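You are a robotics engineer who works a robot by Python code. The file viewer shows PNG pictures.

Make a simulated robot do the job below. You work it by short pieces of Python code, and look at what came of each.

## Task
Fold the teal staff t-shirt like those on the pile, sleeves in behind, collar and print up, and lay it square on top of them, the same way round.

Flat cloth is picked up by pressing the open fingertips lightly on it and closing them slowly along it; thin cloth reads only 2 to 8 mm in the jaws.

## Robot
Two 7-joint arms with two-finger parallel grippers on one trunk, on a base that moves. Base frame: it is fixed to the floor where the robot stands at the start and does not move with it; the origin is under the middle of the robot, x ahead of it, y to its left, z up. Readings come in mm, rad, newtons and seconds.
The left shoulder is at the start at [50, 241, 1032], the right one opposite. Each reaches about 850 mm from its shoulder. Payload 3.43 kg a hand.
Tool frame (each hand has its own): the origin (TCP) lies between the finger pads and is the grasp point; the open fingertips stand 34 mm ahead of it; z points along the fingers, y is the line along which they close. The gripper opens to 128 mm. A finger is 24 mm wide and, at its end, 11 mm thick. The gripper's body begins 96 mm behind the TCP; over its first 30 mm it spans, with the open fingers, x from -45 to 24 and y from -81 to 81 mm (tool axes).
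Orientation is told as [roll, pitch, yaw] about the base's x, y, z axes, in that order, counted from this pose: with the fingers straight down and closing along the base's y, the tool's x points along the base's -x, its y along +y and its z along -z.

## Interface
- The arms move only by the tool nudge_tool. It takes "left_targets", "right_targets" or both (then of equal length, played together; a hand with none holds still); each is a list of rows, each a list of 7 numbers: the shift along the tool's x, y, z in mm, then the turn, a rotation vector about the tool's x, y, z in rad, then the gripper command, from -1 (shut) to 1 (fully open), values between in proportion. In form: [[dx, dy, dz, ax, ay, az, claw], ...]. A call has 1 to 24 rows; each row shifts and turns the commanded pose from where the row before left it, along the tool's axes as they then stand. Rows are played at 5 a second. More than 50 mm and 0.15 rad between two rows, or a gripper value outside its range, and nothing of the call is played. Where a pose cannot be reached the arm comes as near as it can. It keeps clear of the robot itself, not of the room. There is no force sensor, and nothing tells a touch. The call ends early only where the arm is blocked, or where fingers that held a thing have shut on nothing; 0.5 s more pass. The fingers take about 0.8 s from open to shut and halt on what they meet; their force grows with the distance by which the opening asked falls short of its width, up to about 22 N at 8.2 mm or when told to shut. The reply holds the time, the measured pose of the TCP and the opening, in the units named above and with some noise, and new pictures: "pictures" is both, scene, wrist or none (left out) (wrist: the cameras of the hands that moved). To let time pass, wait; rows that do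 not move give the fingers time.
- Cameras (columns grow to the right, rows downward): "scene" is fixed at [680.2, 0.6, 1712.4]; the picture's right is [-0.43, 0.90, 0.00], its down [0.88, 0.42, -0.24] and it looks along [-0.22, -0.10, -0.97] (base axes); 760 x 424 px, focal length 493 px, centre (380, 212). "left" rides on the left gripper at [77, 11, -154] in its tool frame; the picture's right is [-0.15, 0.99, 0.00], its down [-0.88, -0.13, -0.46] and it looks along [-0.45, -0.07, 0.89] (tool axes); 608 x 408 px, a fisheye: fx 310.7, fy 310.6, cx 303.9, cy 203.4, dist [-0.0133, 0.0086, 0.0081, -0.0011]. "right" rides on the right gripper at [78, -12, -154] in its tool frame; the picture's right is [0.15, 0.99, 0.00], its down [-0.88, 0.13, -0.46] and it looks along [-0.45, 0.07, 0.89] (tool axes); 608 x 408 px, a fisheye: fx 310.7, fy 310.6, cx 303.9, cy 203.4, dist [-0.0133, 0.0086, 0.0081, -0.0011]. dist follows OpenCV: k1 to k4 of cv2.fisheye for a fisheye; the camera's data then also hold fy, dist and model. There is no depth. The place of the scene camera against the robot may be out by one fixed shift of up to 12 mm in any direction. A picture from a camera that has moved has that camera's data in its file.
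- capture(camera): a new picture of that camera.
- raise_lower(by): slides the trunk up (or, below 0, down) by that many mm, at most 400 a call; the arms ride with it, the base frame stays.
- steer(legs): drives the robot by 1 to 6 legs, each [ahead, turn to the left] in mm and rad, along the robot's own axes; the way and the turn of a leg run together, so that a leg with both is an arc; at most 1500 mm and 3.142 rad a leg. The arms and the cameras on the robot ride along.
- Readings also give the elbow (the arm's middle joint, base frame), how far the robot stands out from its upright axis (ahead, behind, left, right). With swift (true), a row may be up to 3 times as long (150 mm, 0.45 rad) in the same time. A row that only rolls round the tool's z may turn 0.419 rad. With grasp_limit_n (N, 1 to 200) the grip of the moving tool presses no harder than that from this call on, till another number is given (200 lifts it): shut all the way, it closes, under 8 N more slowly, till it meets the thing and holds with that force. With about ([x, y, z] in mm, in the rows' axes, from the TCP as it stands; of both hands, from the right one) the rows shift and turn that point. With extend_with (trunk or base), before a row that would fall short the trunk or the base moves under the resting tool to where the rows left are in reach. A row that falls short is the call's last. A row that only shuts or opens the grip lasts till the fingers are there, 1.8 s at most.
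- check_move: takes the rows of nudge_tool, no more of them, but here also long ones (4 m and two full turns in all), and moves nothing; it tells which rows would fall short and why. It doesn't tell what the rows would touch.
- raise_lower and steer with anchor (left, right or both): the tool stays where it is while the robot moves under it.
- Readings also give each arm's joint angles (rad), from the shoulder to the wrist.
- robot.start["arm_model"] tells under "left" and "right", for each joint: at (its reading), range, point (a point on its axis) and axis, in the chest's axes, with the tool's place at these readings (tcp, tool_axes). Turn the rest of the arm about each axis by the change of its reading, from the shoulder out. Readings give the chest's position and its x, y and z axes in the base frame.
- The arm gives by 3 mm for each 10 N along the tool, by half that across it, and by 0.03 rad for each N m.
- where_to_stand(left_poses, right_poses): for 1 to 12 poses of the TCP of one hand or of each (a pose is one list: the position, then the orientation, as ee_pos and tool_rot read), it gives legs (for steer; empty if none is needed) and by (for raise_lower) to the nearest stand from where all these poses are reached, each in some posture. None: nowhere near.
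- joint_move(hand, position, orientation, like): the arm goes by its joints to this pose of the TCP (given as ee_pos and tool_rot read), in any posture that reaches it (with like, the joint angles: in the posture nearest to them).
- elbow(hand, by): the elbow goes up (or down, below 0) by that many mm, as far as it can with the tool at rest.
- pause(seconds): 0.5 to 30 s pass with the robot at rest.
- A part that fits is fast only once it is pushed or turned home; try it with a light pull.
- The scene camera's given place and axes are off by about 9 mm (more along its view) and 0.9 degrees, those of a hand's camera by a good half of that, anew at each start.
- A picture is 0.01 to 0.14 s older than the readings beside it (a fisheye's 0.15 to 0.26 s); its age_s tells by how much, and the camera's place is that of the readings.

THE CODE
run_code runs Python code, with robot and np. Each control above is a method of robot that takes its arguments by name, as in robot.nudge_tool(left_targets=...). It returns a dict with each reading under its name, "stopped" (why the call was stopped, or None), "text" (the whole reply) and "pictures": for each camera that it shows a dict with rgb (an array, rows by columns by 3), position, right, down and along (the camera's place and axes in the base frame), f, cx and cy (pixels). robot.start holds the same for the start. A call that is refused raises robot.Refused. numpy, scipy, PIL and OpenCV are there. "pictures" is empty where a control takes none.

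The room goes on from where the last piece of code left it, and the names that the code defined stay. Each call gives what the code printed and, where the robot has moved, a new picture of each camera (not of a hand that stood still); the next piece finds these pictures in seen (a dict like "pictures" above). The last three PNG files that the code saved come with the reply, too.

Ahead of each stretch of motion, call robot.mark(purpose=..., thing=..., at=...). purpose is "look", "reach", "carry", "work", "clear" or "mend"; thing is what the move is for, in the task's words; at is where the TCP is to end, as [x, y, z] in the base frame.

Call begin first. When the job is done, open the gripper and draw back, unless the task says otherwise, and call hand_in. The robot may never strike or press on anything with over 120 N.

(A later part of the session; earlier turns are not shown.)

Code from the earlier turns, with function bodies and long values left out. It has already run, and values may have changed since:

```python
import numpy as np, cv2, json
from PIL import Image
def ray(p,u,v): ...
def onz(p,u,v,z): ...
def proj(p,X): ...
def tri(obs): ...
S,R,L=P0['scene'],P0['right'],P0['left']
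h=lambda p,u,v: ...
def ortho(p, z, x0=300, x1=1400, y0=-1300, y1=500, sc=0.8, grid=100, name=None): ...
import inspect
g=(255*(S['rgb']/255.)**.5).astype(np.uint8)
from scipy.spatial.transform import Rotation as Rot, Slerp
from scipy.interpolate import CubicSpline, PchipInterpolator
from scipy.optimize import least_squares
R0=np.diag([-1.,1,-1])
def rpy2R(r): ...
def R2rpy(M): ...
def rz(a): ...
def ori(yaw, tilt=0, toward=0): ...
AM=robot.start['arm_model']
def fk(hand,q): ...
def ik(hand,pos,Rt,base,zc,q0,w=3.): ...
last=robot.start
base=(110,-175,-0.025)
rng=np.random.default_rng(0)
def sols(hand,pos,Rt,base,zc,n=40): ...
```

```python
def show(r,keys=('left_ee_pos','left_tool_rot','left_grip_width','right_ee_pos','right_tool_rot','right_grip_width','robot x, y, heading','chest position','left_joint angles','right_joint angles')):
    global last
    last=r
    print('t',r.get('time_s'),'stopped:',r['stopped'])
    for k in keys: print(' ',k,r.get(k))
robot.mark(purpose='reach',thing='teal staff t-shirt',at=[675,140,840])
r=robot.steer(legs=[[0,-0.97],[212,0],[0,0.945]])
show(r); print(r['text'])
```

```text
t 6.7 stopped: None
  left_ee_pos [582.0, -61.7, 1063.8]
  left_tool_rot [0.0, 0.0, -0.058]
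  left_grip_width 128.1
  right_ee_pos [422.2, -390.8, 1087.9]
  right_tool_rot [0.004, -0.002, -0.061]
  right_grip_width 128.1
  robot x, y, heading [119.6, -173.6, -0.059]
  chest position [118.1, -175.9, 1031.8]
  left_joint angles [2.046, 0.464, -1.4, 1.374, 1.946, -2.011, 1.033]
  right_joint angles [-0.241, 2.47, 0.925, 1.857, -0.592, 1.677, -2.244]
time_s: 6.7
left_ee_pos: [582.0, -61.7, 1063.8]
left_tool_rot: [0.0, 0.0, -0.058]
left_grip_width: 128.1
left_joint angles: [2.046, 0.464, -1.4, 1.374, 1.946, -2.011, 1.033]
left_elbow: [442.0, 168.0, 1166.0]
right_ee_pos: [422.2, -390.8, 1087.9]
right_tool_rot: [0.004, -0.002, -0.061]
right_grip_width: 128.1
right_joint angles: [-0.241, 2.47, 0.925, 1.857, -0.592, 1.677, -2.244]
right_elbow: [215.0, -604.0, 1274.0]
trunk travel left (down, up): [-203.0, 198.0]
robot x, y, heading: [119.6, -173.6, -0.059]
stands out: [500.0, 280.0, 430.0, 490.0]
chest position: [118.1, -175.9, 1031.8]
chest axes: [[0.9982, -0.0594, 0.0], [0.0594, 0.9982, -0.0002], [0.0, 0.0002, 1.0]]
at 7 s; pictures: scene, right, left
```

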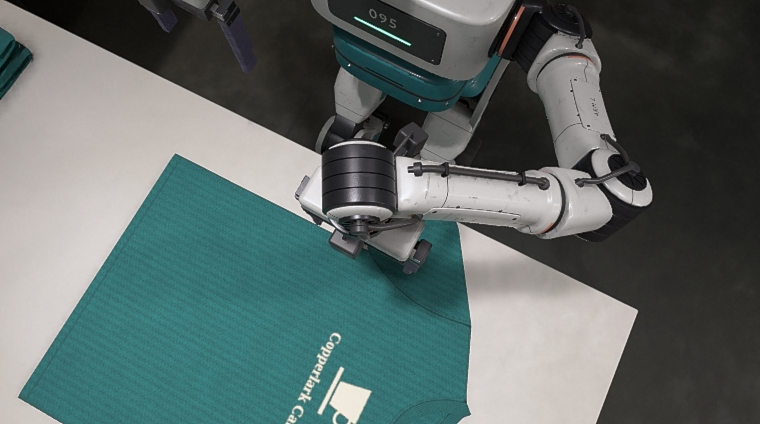

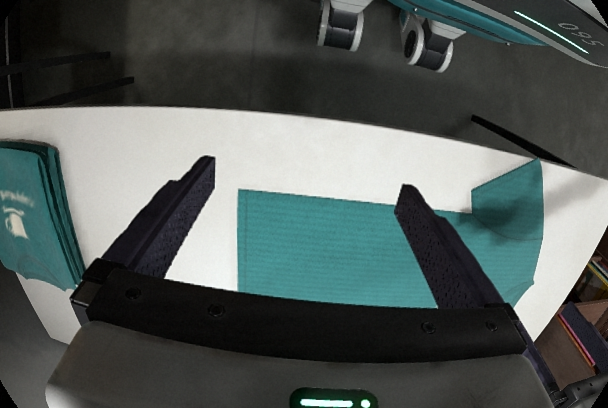

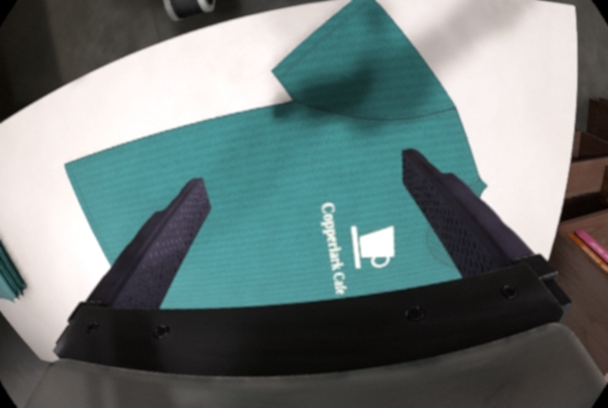

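```python
P1=dict(seen); R1,L1=P1['right'],P1['left']
def big(p,name,k=2,box=None,gam=1):
    a=p['rgb'] if box is None else p['rgb'][box[1]:box[3],box[0]:box[2]]
    a=(255*(a/255.)**gam).astype(np.uint8)
    Image.fromarray(a).resize((int(a.shape[1]*k),int(a.shape[0]*k)),Image.LANCZOS).save(name)
big(R1,'a.png',6,(0,120,130,310),.8)
ortho(R1,860,x0=400,x1=950,y0=-1200,y1=-700,sc=1.8,grid=50,name='b.png')
ortho(L1,805,x0=350,x1=1000,y0=-600,y1=450,sc=1.4,name='c.png');
```

```text
at 7 s; pictures: a.png, b.png, c.png
```

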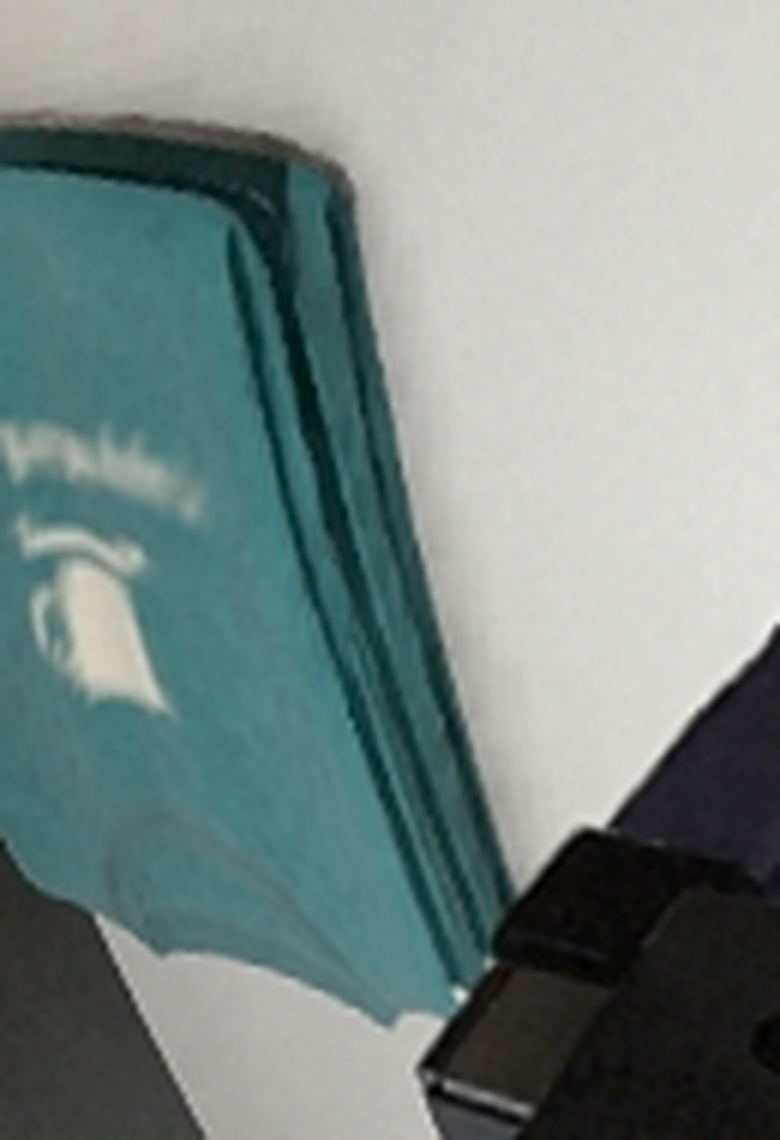

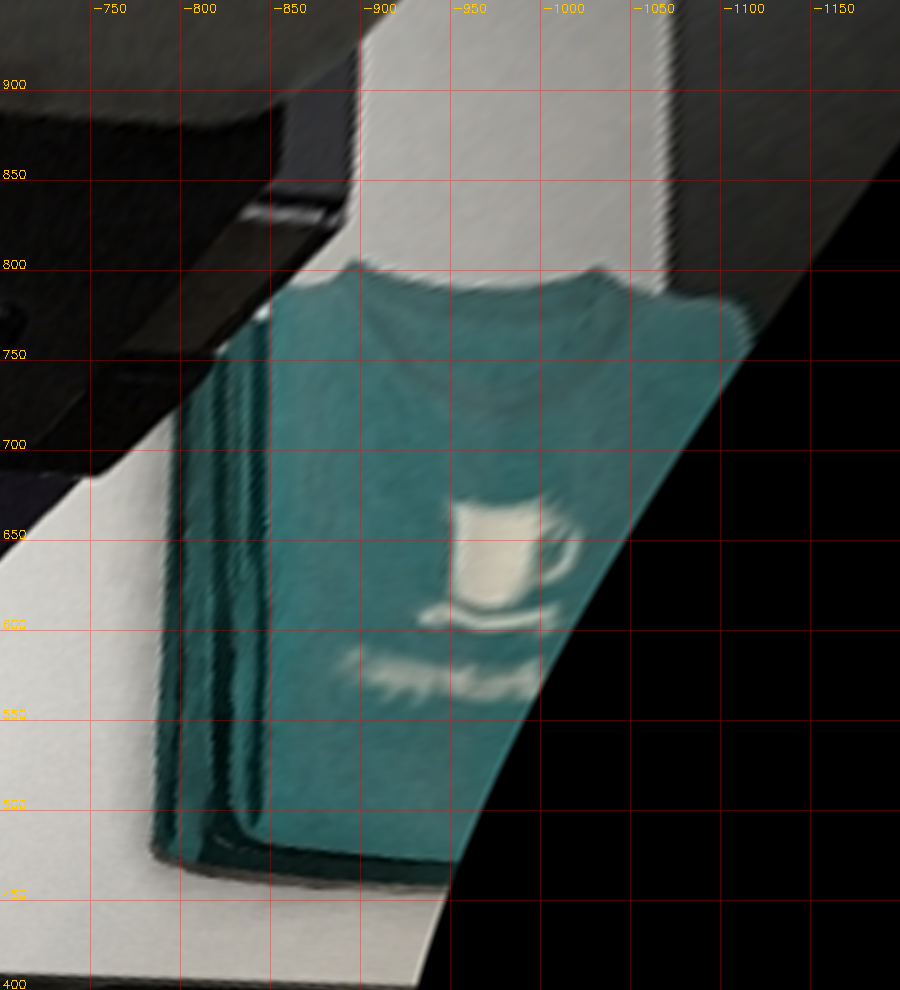

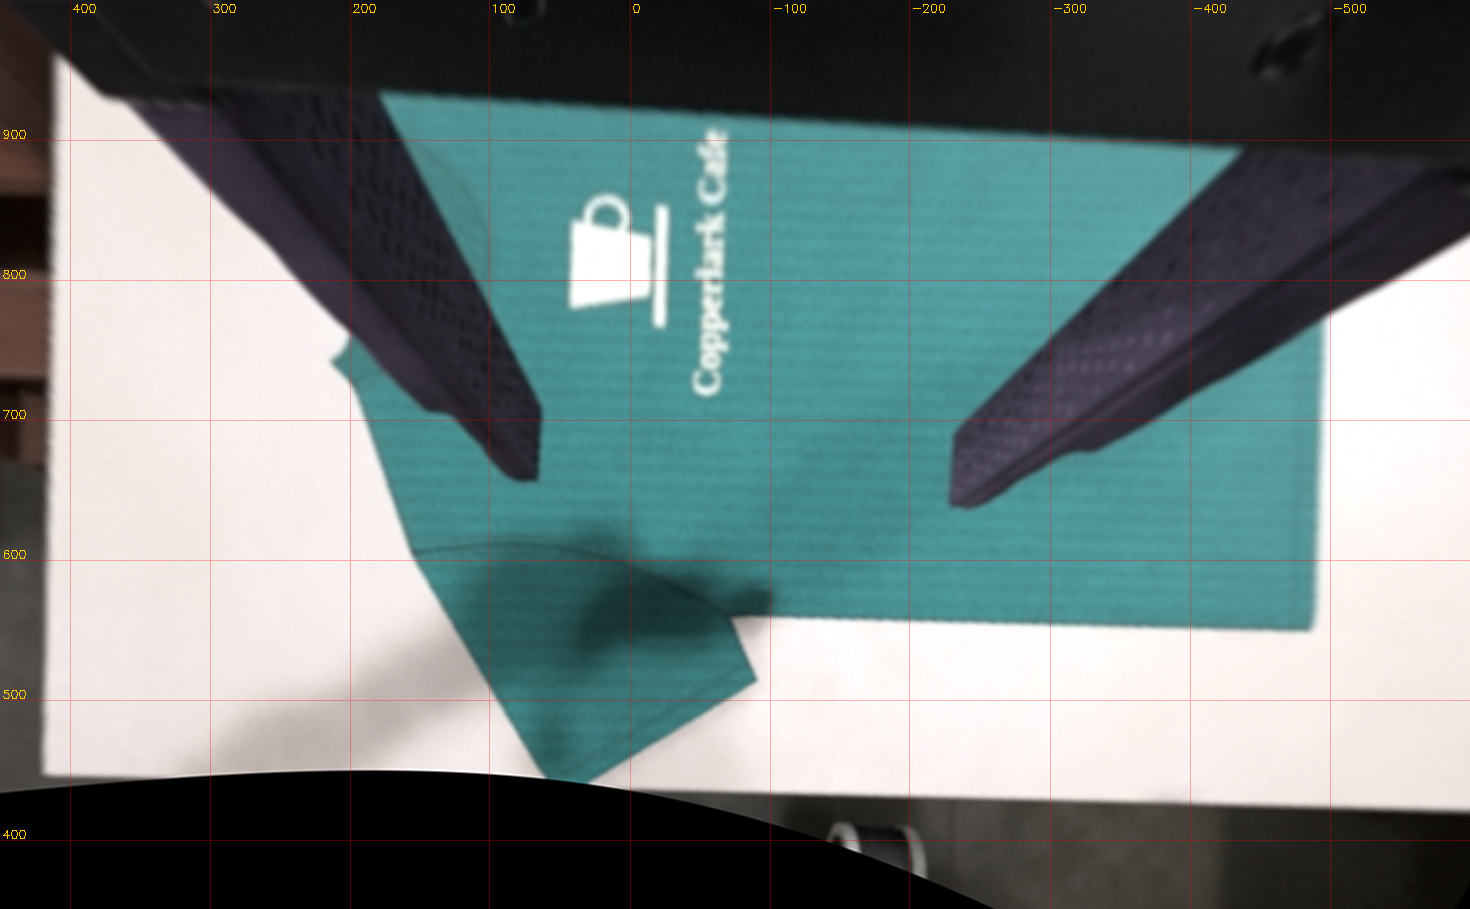

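```python
CAM={}
for hand in('left','right'):
    p=P1[hand]; Rt=rpy2R(last[hand+'_tool_rot']); t=np.array(last[hand+'_ee_pos'])
    CAM[hand]=(Rt.T@(p['position']-t),Rt.T@np.stack([p['right'],p['down'],p['along']],1))
def vcam(hand,pos,Rt):
    p=dict(P1[hand]); c,M=CAM[hand]; W=Rt@M
    p.update(position=np.array(pos)+Rt@c,right=W[:,0],down=W[:,1],along=W[:,2]); return p
def draw(p,pts,im=None,col=(255,0,0),k=1,closed=True):
    im=np.ascontiguousarray(p['rgb']).copy() if im is None else im
    pts=np.array(pts,float); n=len(pts)
    for i in range(n if closed else n-1):
        s=np.linspace(pts[i],pts[(i+1)%n],15); uv=(proj(p,s)+.5)*k-.5
        cv2.polylines(im,[np.round(uv).astype(np.int32)],False,col,1)
    return im
pile=[(470,-835,850),(810,-845,850),(810,-1120,850),(470,-1110,850)]
ims=[]
for pos,Rt in [((600,-760,1100),ori(0,35,-50)),((600,-760,1100),ori(-40,32,-70)),((620,-780,1100),ori(20,40,-40)),((600,-740,1100),ori(-70,30,-85))]:
    ims.append(draw(vcam('right',pos,Rt),pile))
Image.fromarray(np.vstack([np.hstack(ims[:2]),np.hstack(ims[2:])])).save('a.png')
base=(118.1,-175.9,-0.0594)
for m,q,el in sols('right',(600,-760,1100),ori(0,35,-50),base,1032,60)[:14]: print(round(m,2),q.round(2),el.round(0))
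```

```text
0.38 [-0.57  2.1   0.98  1.34  1.44 -1.62  0.05] [ 152. -500.  138.]
0.37 [-0.6   2.09  1.02  1.34  1.42 -1.64  0.05] [ 154. -501.  134.]
0.35 [-0.37  2.21  0.6   1.34  1.64 -1.46  0.05] [ 136. -483.  175.]
0.34 [ 2.61  1.03 -2.23  1.34  1.47 -1.6   0.05] [ 149. -498.  144.]
0.34 [ 2.48  1.06 -2.03  1.34  1.37 -1.67  0.04] [ 158. -504.  126.]
0.31 [-0.33  2.26  0.51  1.34  1.7  -1.41  0.05] [ 132. -475.  187.]
0.3 [ 2.57 -0.1   2.16  1.34  0.58  0.93  2.16] [ 227. -228.  255.]
0.28 [ 2.64 -0.04  2.29  1.34  0.39  0.88  2.27] [ 210. -244.  266.]
0.27 [ 1.85 -0.13  1.07  1.34  1.68  1.6   1.84] [ 345. -218.   95.]
0.26 [ 1.73 -0.05  0.87  1.34 -1.28 -1.74 -1.27] [ 354. -241.   63.]
0.19 [ 2.23 -0.21  1.64  1.34 -1.97 -1.21 -1.24] [ 294. -195.  187.]
0.19 [ 2.13 -0.21  1.5   1.34  1.3   1.3   1.86] [ 309. -195.  165.]
0.19 [ 2.14 -0.21  1.51  1.34  1.29  1.29  1.86] [ 308. -195.  167.]
0.18 [2.7  0.01 2.39 1.34 0.23 0.86 2.37] [ 196. -259.  274.]
at 7 s; pictures: a.png
```

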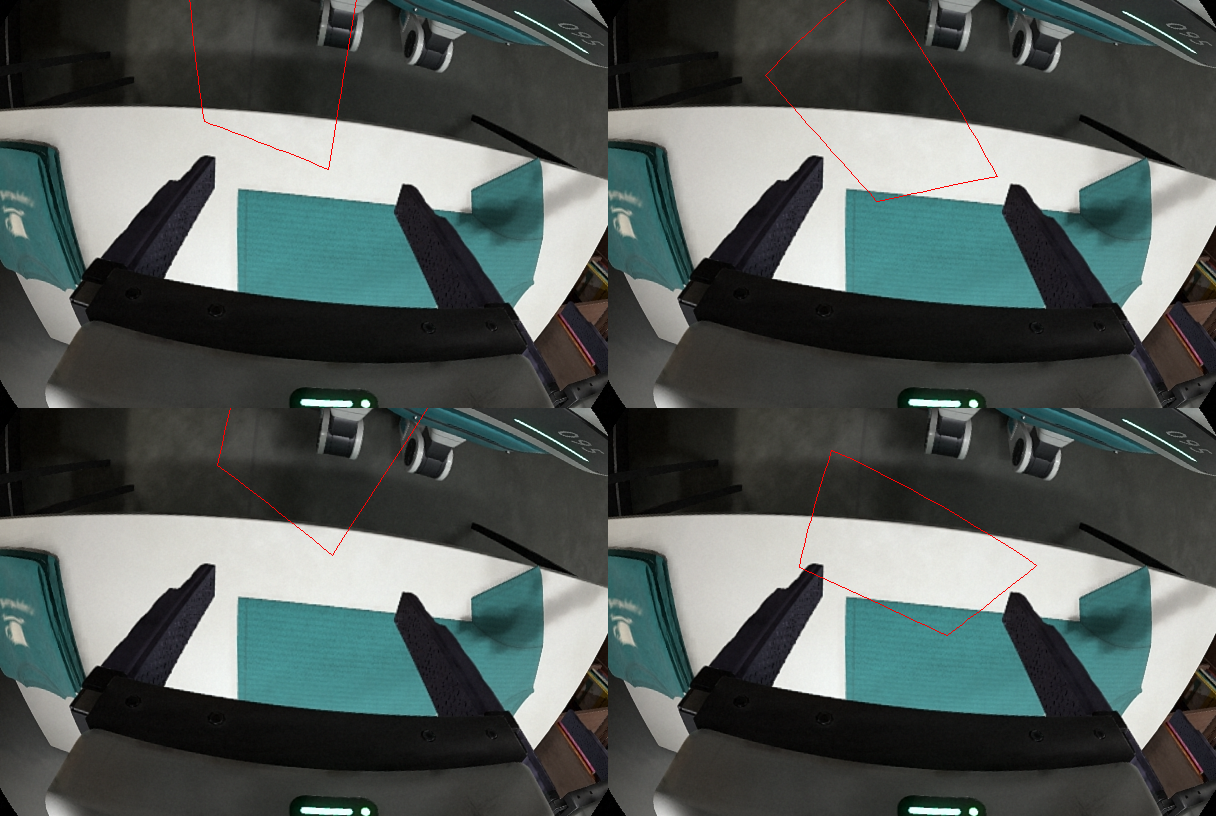

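```python
ims=[]
for pos,Rt in [((590,-770,1090),ori(0,30,-75)),((580,-780,1080),ori(0,30,-70)),((570,-760,1080),ori(0,35,-72)),((570,-800,1080),ori(0,28,-65))]:
    ims.append(draw(vcam('right',pos,Rt),pile))
    q,e,pts=ik('right',pos,Rt,base,1032,np.array([2.3,1.05,-1.9,1.4,1.3,-1.7,0]));print(q.round(2),e)
Image.fromarray(np.vstack([np.hstack(ims[:2]),np.hstack(ims[2:])])).save('a.png')
q0=np.array(last['right_joint angles'])
for s in np.linspace(0,1,11):
    a,b,pts=fk('right',q0+(q-q0)*s);print(a.round(0),b[:,2].round(2),pts[3].round(0))
```

```text
[ 2.33  0.93 -1.93  1.12  1.31 -1.87 -0.09] 0.03722001784380898
[ 2.35  1.02 -1.92  1.21  1.3  -1.84 -0.07] 0.021716490598682223
[ 2.37  1.06 -1.93  1.4   1.25 -1.88  0.04] 0.007393753479714914
[ 2.36  1.07 -1.91  1.18  1.31 -1.82 -0.14] 0.026374047141291792
[ 317. -197.   56.] [ 0.  0. -1.] [ 122. -422.  242.]
[ 363. -189.  128.] [ 0.28  0.48 -0.83] [  62. -458.  222.]
[ 406. -240.  241.] [ 0.59  0.71 -0.37] [  17. -490.  183.]
[ 425. -360.  343.] [0.78 0.6  0.17] [  -7. -516.  134.]
[ 431. -519.  379.] [0.83 0.22 0.51] [  -8. -535.   83.]
[ 449. -661.  332.] [ 0.82 -0.21  0.53] [  13. -547.   41.]
[ 492. -738.  235.] [ 0.82 -0.5   0.27] [  50. -551.   15.]
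[ 541. -740.  133.] [ 0.81 -0.58 -0.1 ] [  93. -549.   10.]
[ 566. -694.   60.] [ 0.72 -0.52 -0.46] [ 133. -539.   28.]
[ 549. -638.   32.] [ 0.52 -0.44 -0.73] [ 161. -524.   64.]
[ 488. -596.   48.] [ 0.22 -0.41 -0.88] [ 171. -504.  114.]
at 7 s; pictures: a.png
```

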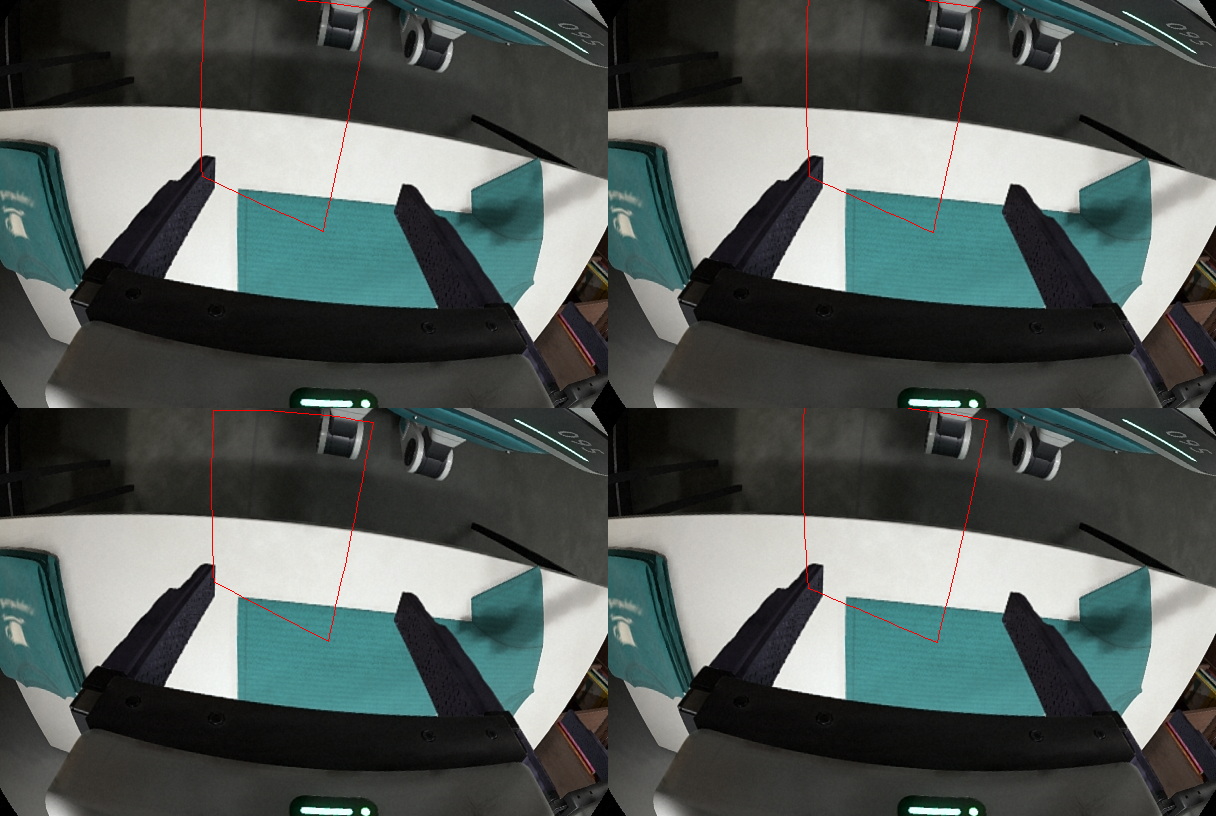

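```python
pos,Rt=(545,-790,1075),ori(0,35,-75)
q,e,pts=ik('right',pos,Rt,base,1032,np.array([2.3,1.05,-1.9,1.4,1.3,-1.7,0]));print(q.round(2),e, proj(vcam('right',pos,Rt),pile).round(0))
robot.mark(purpose='look',thing='pile of folded t-shirts',at=list(pos))
try:
    r=robot.joint_move(hand='right',position=list(pos),orientation=R2rpy(Rt).tolist(),like=q.tolist())
    show(r)
except robot.Refused as ex: print('refused',ex)
```

```text
[ 2.4   1.13 -1.94  1.41  1.2  -1.9  -0.03] 0.009514373555532725 [[393.  46.]
 [339. 260.]
 [223. 196.]
 [225.  22.]]
t 13.5 stopped: None
  left_ee_pos [581.8, -61.7, 1064.0]
  left_tool_rot [0.0, 0.0, -0.058]
  left_grip_width 128.1
  right_ee_pos [545.1, -790.0, 1075.3]
  right_tool_rot [-0.592, -0.154, 0.045]
  right_grip_width 128.1
  robot x, y, heading [119.6, -173.6, -0.059]
  chest position [118.0, -176.0, 1031.9]
  left_joint angles [2.047, 0.464, -1.401, 1.375, 1.948, -2.011, 1.033]
  right_joint angles [2.323, 1.145, -1.826, 1.412, 1.154, -1.932, -0.047]
at 14 s; pictures: scene, right
```

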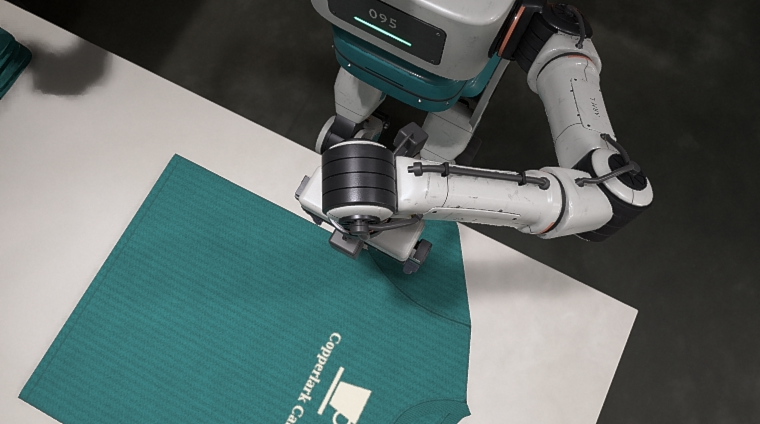

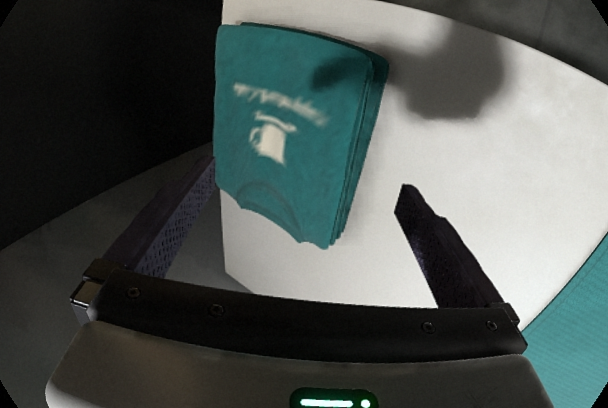

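```python
def cap(c,n=1):
    ps=[]
    for i in range(n):
        r=robot.capture(camera=c); ps.append(r['pictures'][c] if 'pictures' in r else r)
    p=dict(ps[-1]); p['rgb']=np.mean([q['rgb'].astype(float) for q in ps],0).round().astype(np.uint8); return p
R2=cap('right',4)
big(R2,'a.png',5,(200,10,410,265),.7)
ortho(R2,860,x0=400,x1=950,y0=-1200,y1=-700,sc=1.8,grid=50,name='b.png');
```

```text
at 14 s; pictures: a.png, b.png
```

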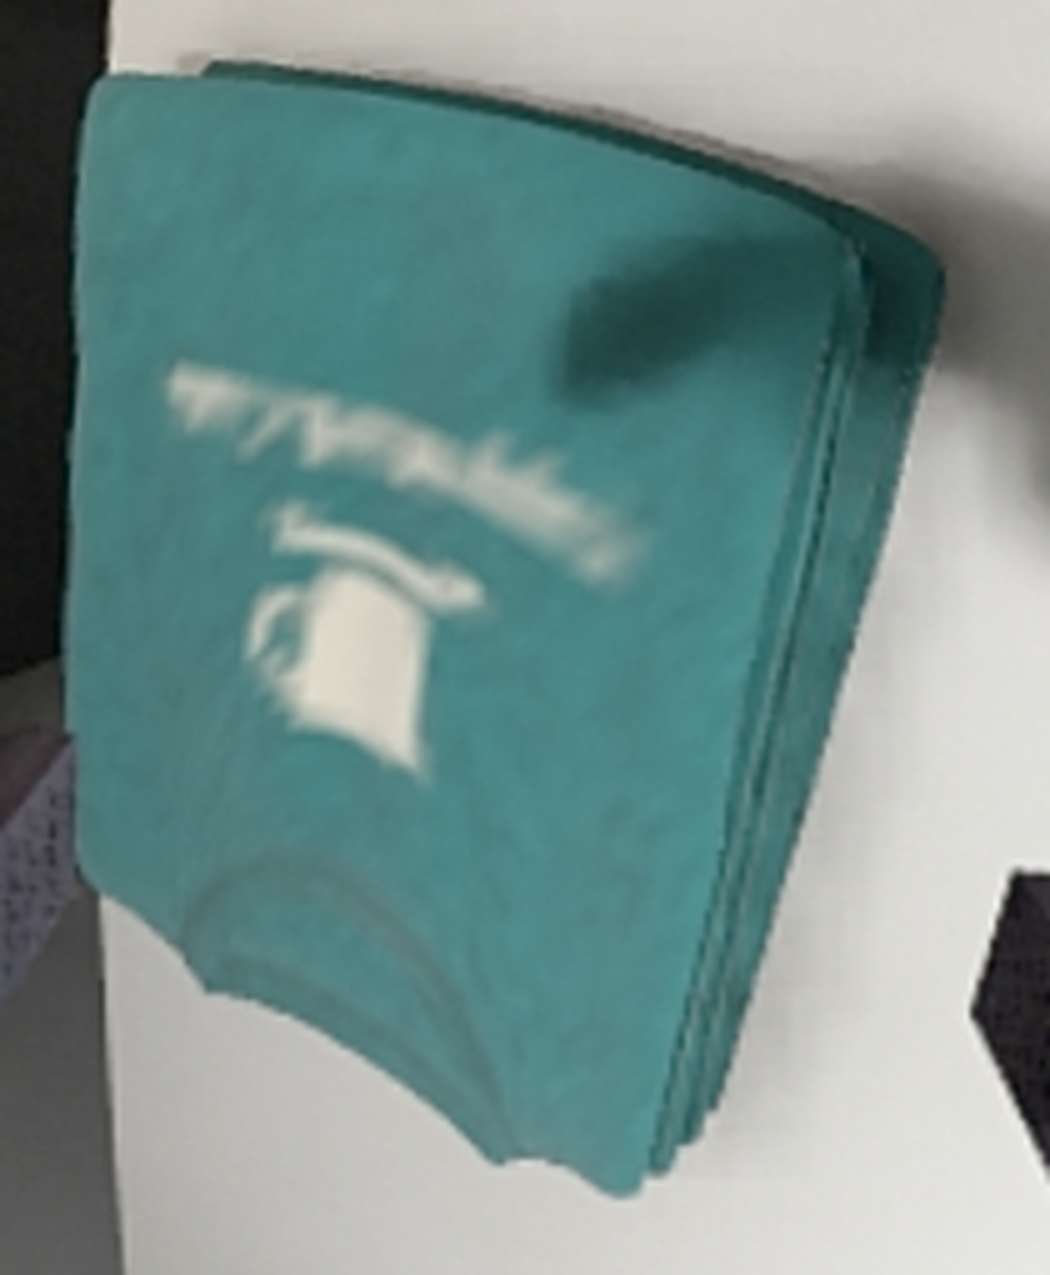

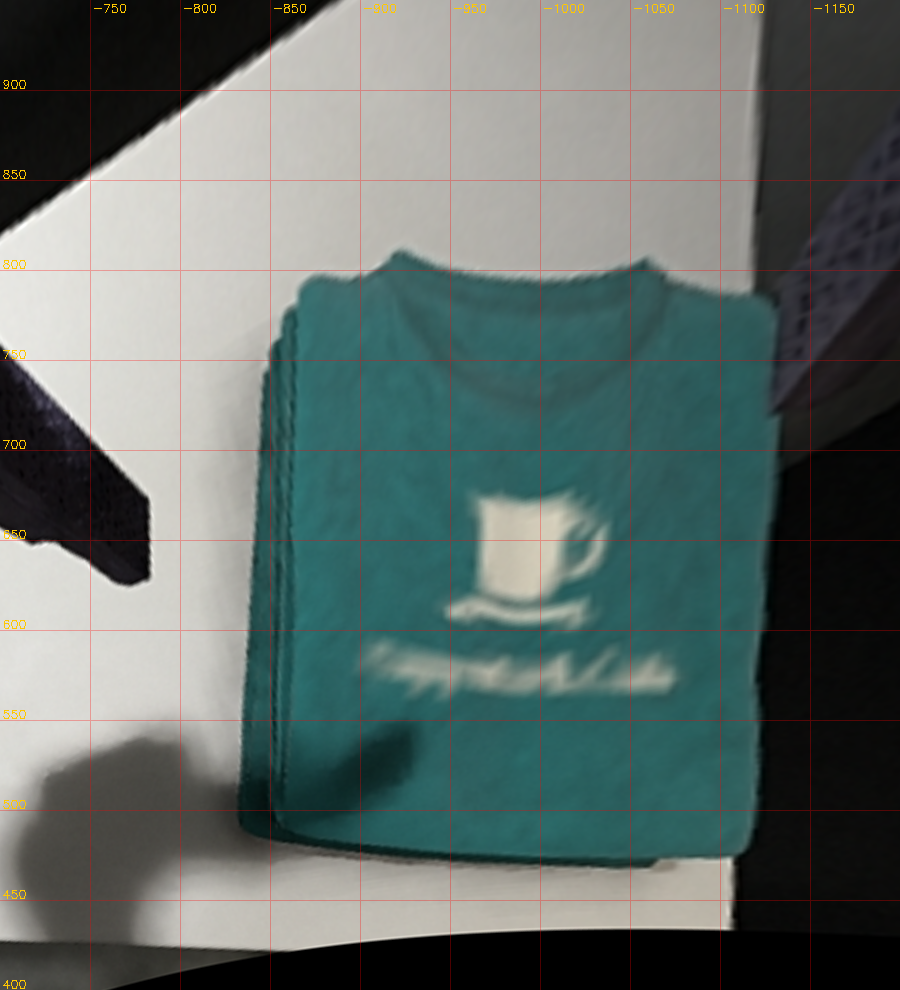

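```python
CMD={}
def sync(hand):
    CMD[hand]=[np.array(last[hand+'_ee_pos'],float),rpy2R(last[hand+'_tool_rot']),CMD[hand][2] if hand in CMD else 128.]
sync('left');sync('right')
def g2c(w): return float(np.clip(w/64-1,-1,1))
def curve(hand,wps,ts=None,lin=False):
    P=[CMD[hand][0]]+[np.array(w[0],float) for w in wps]
    Rs=[CMD[hand][1]]; G=[CMD[hand][2]]
    for w in wps:
        Rs.append(Rs[-1] if len(w)<2 or w[1] is None else w[1]); G.append(G[-1] if len(w)<3 or w[2] is None else w[2])
    P=np.array(P)
    if ts is None:
        d=[max(np.linalg.norm(P[i+1]-P[i]),330*Rot.from_matrix(Rs[i].T@Rs[i+1]).magnitude(),1e-3) for i in range(len(P)-1)]
        ts=np.r_[0,np.cumsum(d)]
    ts=np.array(ts,float)/ts[-1]
    if lin or len(P)==2: fp=lambda t:np.array([np.interp(t,ts,P[:,k]) for k in range(3)])
    else: fp=PchipInterpolator(ts,P)
    sl=Slerp(ts,Rot.from_matrix(np.array(Rs)))
    return lambda t:(fp(t),sl(float(np.clip(t,0,1))).as_matrix(),float(np.interp(t,ts,G)))
def ease(n,a=.2,b=.2):
    t=(np.arange(n)+.5)/n
    v=np.minimum(1,np.minimum((t+.03)/max(a,1e-6),(1.03-t)/max(b,1e-6))); s=np.cumsum(v); return s/s[-1]
def torows(hand,poses):
    p,M,g=CMD[hand]; rows=[]
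    for (p2,M2,g2) in poses:
        rows.append([float(x) for x in np.r_[M.T@(p2-p),Rot.from_matrix(M.T@M2).as_rotvec(),g2c(g2)]]); p,M=p2,M2
    return rows
def plan(left=None,right=None,n=None,vmax=45,ts=None,lin=False,a=.2,b=.2):
    cs={h_:curve(h_,w,ts,lin) for h_,w in(('left',left),('right',right)) if w}
    N=n or 2
    while True:
        poses={h_:[c(t) for t in ease(N,a,b)] for h_,c in cs.items()}
        rows={h_:torows(h_,p) for h_,p in poses.items()}
        A=np.vstack(list(rows.values()))
        if np.linalg.norm(A[:,:3],axis=1).max()<=vmax and np.linalg.norm(A[:,3:6],axis=1).max()<=.145: break
        N+=1
    return poses
def check(poses):
    out=[]
    n=len(next(iter(poses.values()))); idx=np.unique(np.round(np.linspace(0,n-1,min(n,24))).astype(int))
    r=robot.check_move(**{h_+'_targets':torows(h_,[p[i] for i in idx]) for h_,p in poses.items()})
    print(n,'rows;',r['text'] if isinstance(r,dict) else r)
def play(poses,quiet=False,**kw):
    global last
    n=len(next(iter(poses.values()))); k=int(np.ceil(n/24)); cuts=np.linspace(0,n,k+1).round().astype(int)
    for i0,i1 in zip(cuts[:-1],cuts[1:]):
        r=robot.nudge_tool(**{h_+'_targets':torows(h_,p[i0:i1]) for h_,p in poses.items()},**kw); last=r
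        for h_,p in poses.items(): CMD[h_]=list(p[i1-1])
        if r['stopped']: print(r['text']); break
    for h_ in poses:
        e=np.array(r[h_+'_ee_pos'])-CMD[h_][0]; er=Rot.from_matrix(rpy2R(r[h_+'_tool_rot'])@CMD[h_][1].T).as_rotvec()
        if not quiet: print(h_,r[h_+'_ee_pos'],'err',e.round(1),er.round(3),'grip',r[h_+'_grip_width'],'q',r[h_+'_joint angles'])
    if not quiet: print('t',r['time_s'],'chest',r['chest position'],'stopped',r['stopped'])
    return r
YAW=-1.4
pl=plan(left=[((668,150,950),ori(-90+YAW),60)],right=[((655,-465,950),ori(90+YAW),60)])
check(pl)
```

```text
14 rows; every row is in reach
at 14 s; pictures: scene
```

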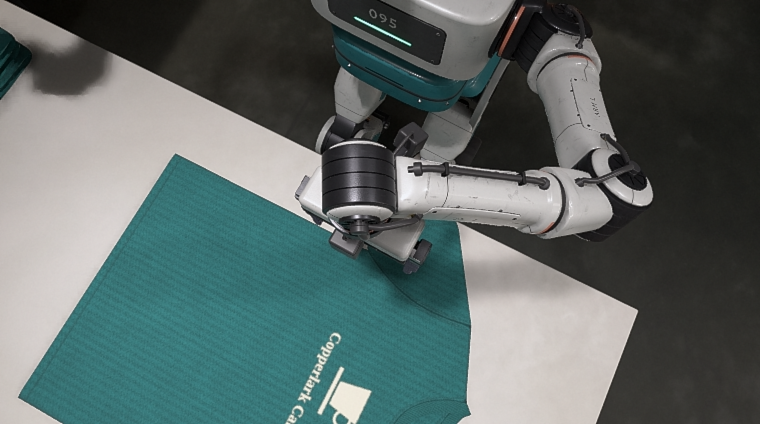

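```python
robot.mark(purpose='reach',thing='teal staff t-shirt (shoulder and hem)',at=[668,150,840])
play(pl)
L3=cap('left',3);R3=cap('right',3);S3=cap('scene',3); st3=dict(last)
```

```text
left [668.5, 149.9, 949.1] err [ 0.5 -0.1 -0.9] [-0.002  0.002  0.   ] grip 61.6 q [1.934, 0.841, -1.665, 1.253, 1.749, -1.815, -1.114]
right [653.9, -464.7, 948.1] err [-1.1  0.3 -1.9] [0.    0.009 0.002] grip 58.9 q [1.927, 0.614, -1.686, 1.197, 1.813, -1.768, -1.018]
t 17.0 chest [118.1, -176.0, 1032.6] stopped None
at 17 s; pictures: scene, right, left
```

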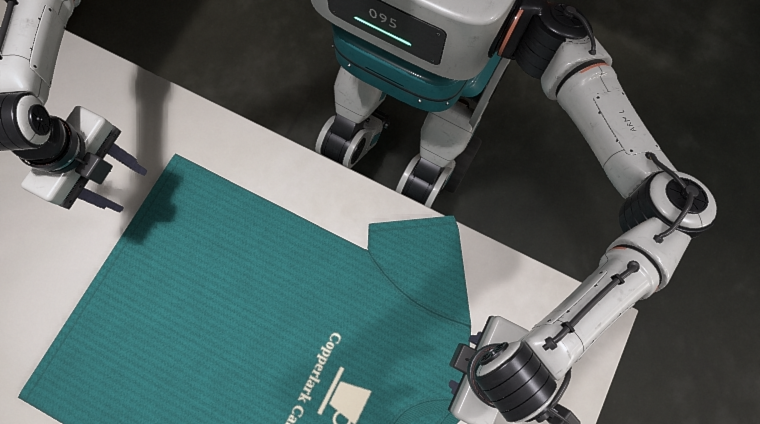

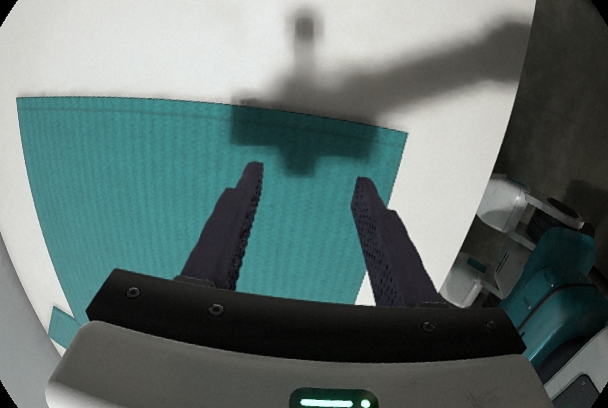

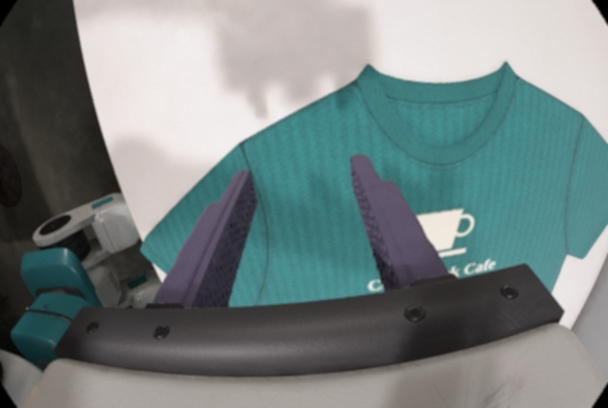

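```python
from scipy.ndimage import map_coordinates, gaussian_filter
views=[('scene',S),('right',R),('left',L),('right',R1),('left',L1),('right',R2),('left',L3),('right',R3)]
def corr(p,d):
    M=np.stack([p['right'],p['down'],p['along']],1); q=dict(p)
    U,_,Vt=np.linalg.svd(M); M=U@Vt
    q['position']=np.array(p['position'])+M@d[:3]; M2=M@Rot.from_rotvec(d[3:6]).as_matrix()
    q.update(right=M2[:,0],down=M2[:,1],along=M2[:,2]); return q
V=dict(H1=(550,-492),H2=(1050,-505),AP=(560,-75),SL=(514,-92),ST=(433,45),SH=(605,152),CB=(726,194),
       AP2=(1060,-87),SL2=(1105,-107),SH2=(1022,142),CB2=(900,190),C1=(445,412),C2=(408,-1160),C3=(1140,-1180),C4=(1180,395))
names=list(V)
edges=[('H1','H2',0),('H1','AP',0),('AP','SL',0),('SL','ST',0),('ST','SH',0),('SH','CB',0),('H2','AP2',0),('SH2','CB2',0),('C1','C2',1),('C1','C4',1),('C2','C3',1)]
x=np.r_[np.zeros(18),805.,np.array([V[n] for n in names],float).ravel()]
ci={'scene':0,'left':6,'right':12}
def unpack(x): return x[18],{n:x[19+2*i:21+2*i] for i,n in enumerate(names)}
def tealness(a): a=a.astype(float); return ((a[...,1]+a[...,2])/2-a[...,0])/(a.sum(-1)/3+10)
def find(x,rad):
    zt,Vv=unpack(x); obs=[]
    for vi,(c,p) in enumerate(views):
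        q=corr(p,x[ci[c]:ci[c]+6]); im=p['rgb'].astype(float); H,W=im.shape[:2]
        for ei,(a,b,kind) in enumerate(edges):
            z=zt+(0 if kind else 1.5); A=np.r_[Vv[a],z];B=np.r_[Vv[b],z]; Ln=np.linalg.norm(B-A)
            for s in np.arange(12,Ln-12,25 if kind else 12)/Ln:
                X=A+(B-A)*s; u=proj(q,X); t=proj(q,X+(B-A)/Ln)-u
                if not(rad+6<u[0]<W-rad-6 and rad+6<u[1]<H-rad-6): continue
                if c!='scene' and np.hypot(u[0]-304,u[1]-204)>315: continue
                t/=np.linalg.norm(t); n=np.array([-t[1],t[0]]); k=np.arange(-rad-3,rad+3.01,.25)
                pr=np.stack([map_coordinates(im[...,ch],[u[1]+n[1]*k,u[0]+n[0]*k],order=1) for ch in range(3)],1)
                e0,e1=pr[:4].mean(0),pr[-4:].mean(0)
                if e0[0]>e1[0]: wh,dk=e0,e1
                else: wh,dk=e1,e0
                if wh[0]<140 or abs(tealness(wh))>.12: continue
                if kind==0 and tealness(dk)<.45: continue
                if kind==1 and (dk.mean()>110 or dk[2]>dk[1]+3 or tealness(dk)>.2): continue
                if kind==1 and c!='scene' and u[1]>255 and 60<u[0]<560: continue
                g=np.abs(np.gradient(gaussian_filter(pr[:,0],2))); j=g[8:-8].argmax()+8
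                w=g[j-8:j+9]**2; kk=(w*k[j-8:j+9]).sum()/w.sum()
                obs.append((vi,ei,*(u+n*kk),s))
    return np.array(obs)
def res(x,obs):
    zt,Vv=unpack(x); out=[]
    for vi,(c,p) in enumerate(views):
        q=corr(p,x[ci[c]:ci[c]+6]); o=obs[obs[:,0]==vi]
        if not len(o): continue
        A=np.array([np.r_[Vv[edges[int(e)][0]],zt+(0 if edges[int(e)][2] else 1.5)] for e in o[:,1]]);B=np.array([np.r_[Vv[edges[int(e)][1]],zt+(0 if edges[int(e)][2] else 1.5)] for e in o[:,1]])
        X=A+(B-A)*o[:,4:5]; u=proj(q,X); t=proj(q,X+(B-A)*.002)-u; t/=np.linalg.norm(t,axis=1)[:,None]
        d=o[:,2:4]-u; out.append((d[:,1]*t[:,0]-d[:,0]*t[:,1])/1.0)
    pri=np.r_[x[0:3]/8,x[3:6]/.01,x[6:9]/3,x[9:12]/.006,x[12:15]/3,x[15:18]/.006,(x[19:]-x0[19:])/60]
    return np.r_[np.concatenate(out),pri]
x0=x.copy()
for rad in(12,8,4,3):
    obs=find(x,rad); r=least_squares(res,x,args=(obs,),loss='soft_l1',x_scale='jac'); x=r.x
    e=res(x,obs)[:len(obs)]; print(rad,len(obs),np.median(abs(e)).round(2),e.std().round(2),x[18].round(1))
cov=np.linalg.inv(r.jac.T@r.jac); print('sd z',np.sqrt(cov[18,18]))
print(x[:18].reshape(3,6).round(4)); zt,Vv=unpack(x); print({k:v.round(1).tolist() for k,v in Vv.items()})
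for vi in range(len(views)): print(vi,(obs[:,0]==vi).sum(),e[obs[:,0]==vi].std().round(2))
```

```text
12 692 0.16 0.27 802.6
8 734 0.15 0.27 801.7
4 763 0.16 0.28 801.5
3 752 0.16 0.28 801.6
sd z 2.0781103225824973
[[ 9.51000e-02  1.11203e+01  6.79870e+00 -1.60000e-03  1.02000e-02
  -9.00000e-04]
 [ 2.68720e+00  2.73180e+00  4.20880e+00  7.50000e-03 -6.90000e-03
  -3.40000e-03]
 [-2.17110e+00 -3.93480e+00 -9.00690e+00 -5.10000e-03 -1.70000e-03
  -3.60000e-03]]
{'H1': [549.5, -489.9], 'H2': [1046.1, -503.3], 'AP': [561.0, -72.4], 'SL': [514.4, -92.2], 'ST': [428.5, 50.1], 'SH': [602.6, 153.3], 'CB': [740.2, 199.7], 'AP2': [1057.1, -87.0], 'SL2': [1105.0, -107.0], 'SH2': [1023.1, 144.7], 'CB2': [901.3, 193.3], 'C1': [447.4, 416.0], 'C2': [405.2, -1182.9], 'C3': [1139.5, -1202.9], 'C4': [1180.0, 396.6]}
0 173 0.16
1 80 0.21
2 88 0.29
3 143 0.17
4 128 0.29
5 34 0.34
6 42 0.29
7 64 0.26
at 17 s; pictures: none, as the robot has not moved
```

```python
def C(c,p): return corr(p,x[ci[c]:ci[c]+6])
def tips(hand,st):
    Rt=rpy2R(st[hand+'_tool_rot']);t=np.array(st[hand+'_ee_pos']);w=st[hand+'_grip_width']/2
    return [[t+Rt@np.array([a,s*(w+b),34]) for a,b in((-12,0),(12,0),(12,11),(-12,11))] for s in(-1,1)]
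def crop_draw(p,polys,box,k=6,gam=.6):
    im=cv2.resize((255*(p['rgb']/255.)**gam).astype(np.uint8),None,fx=k,fy=k,interpolation=cv2.INTER_CUBIC)
    for pl_ in polys: draw(p,pl_,im,k=k)
    return im[box[1]*k:box[3]*k,box[0]*k:box[2]*k]
a=crop_draw(C('right',R3),tips('right',st3),(200,140,420,220));b=crop_draw(C('left',L3),tips('left',st3),(200,140,420,220))
c=crop_draw(C('scene',S3),tips('right',st3),(40,145,260,225))
Image.fromarray(np.vstack([a,b,c])).save('a.png')
a=ortho(C('right',R2),850,x0=400,x1=900,y0=-1200,y1=-780,sc=1.8,grid=50)
b=ortho(C('right',R1),850,x0=400,x1=900,y0=-1200,y1=-780,sc=1.8,grid=50)
Image.fromarray(np.hstack([a,b])).save('b.png')
ortho(C('left',L3),803,x0=400,x1=1250,y0=-200,y1=300,sc=1.5,grid=50,name='c.png');
```

```text
at 17 s; pictures: a.png, b.png, c.png
```

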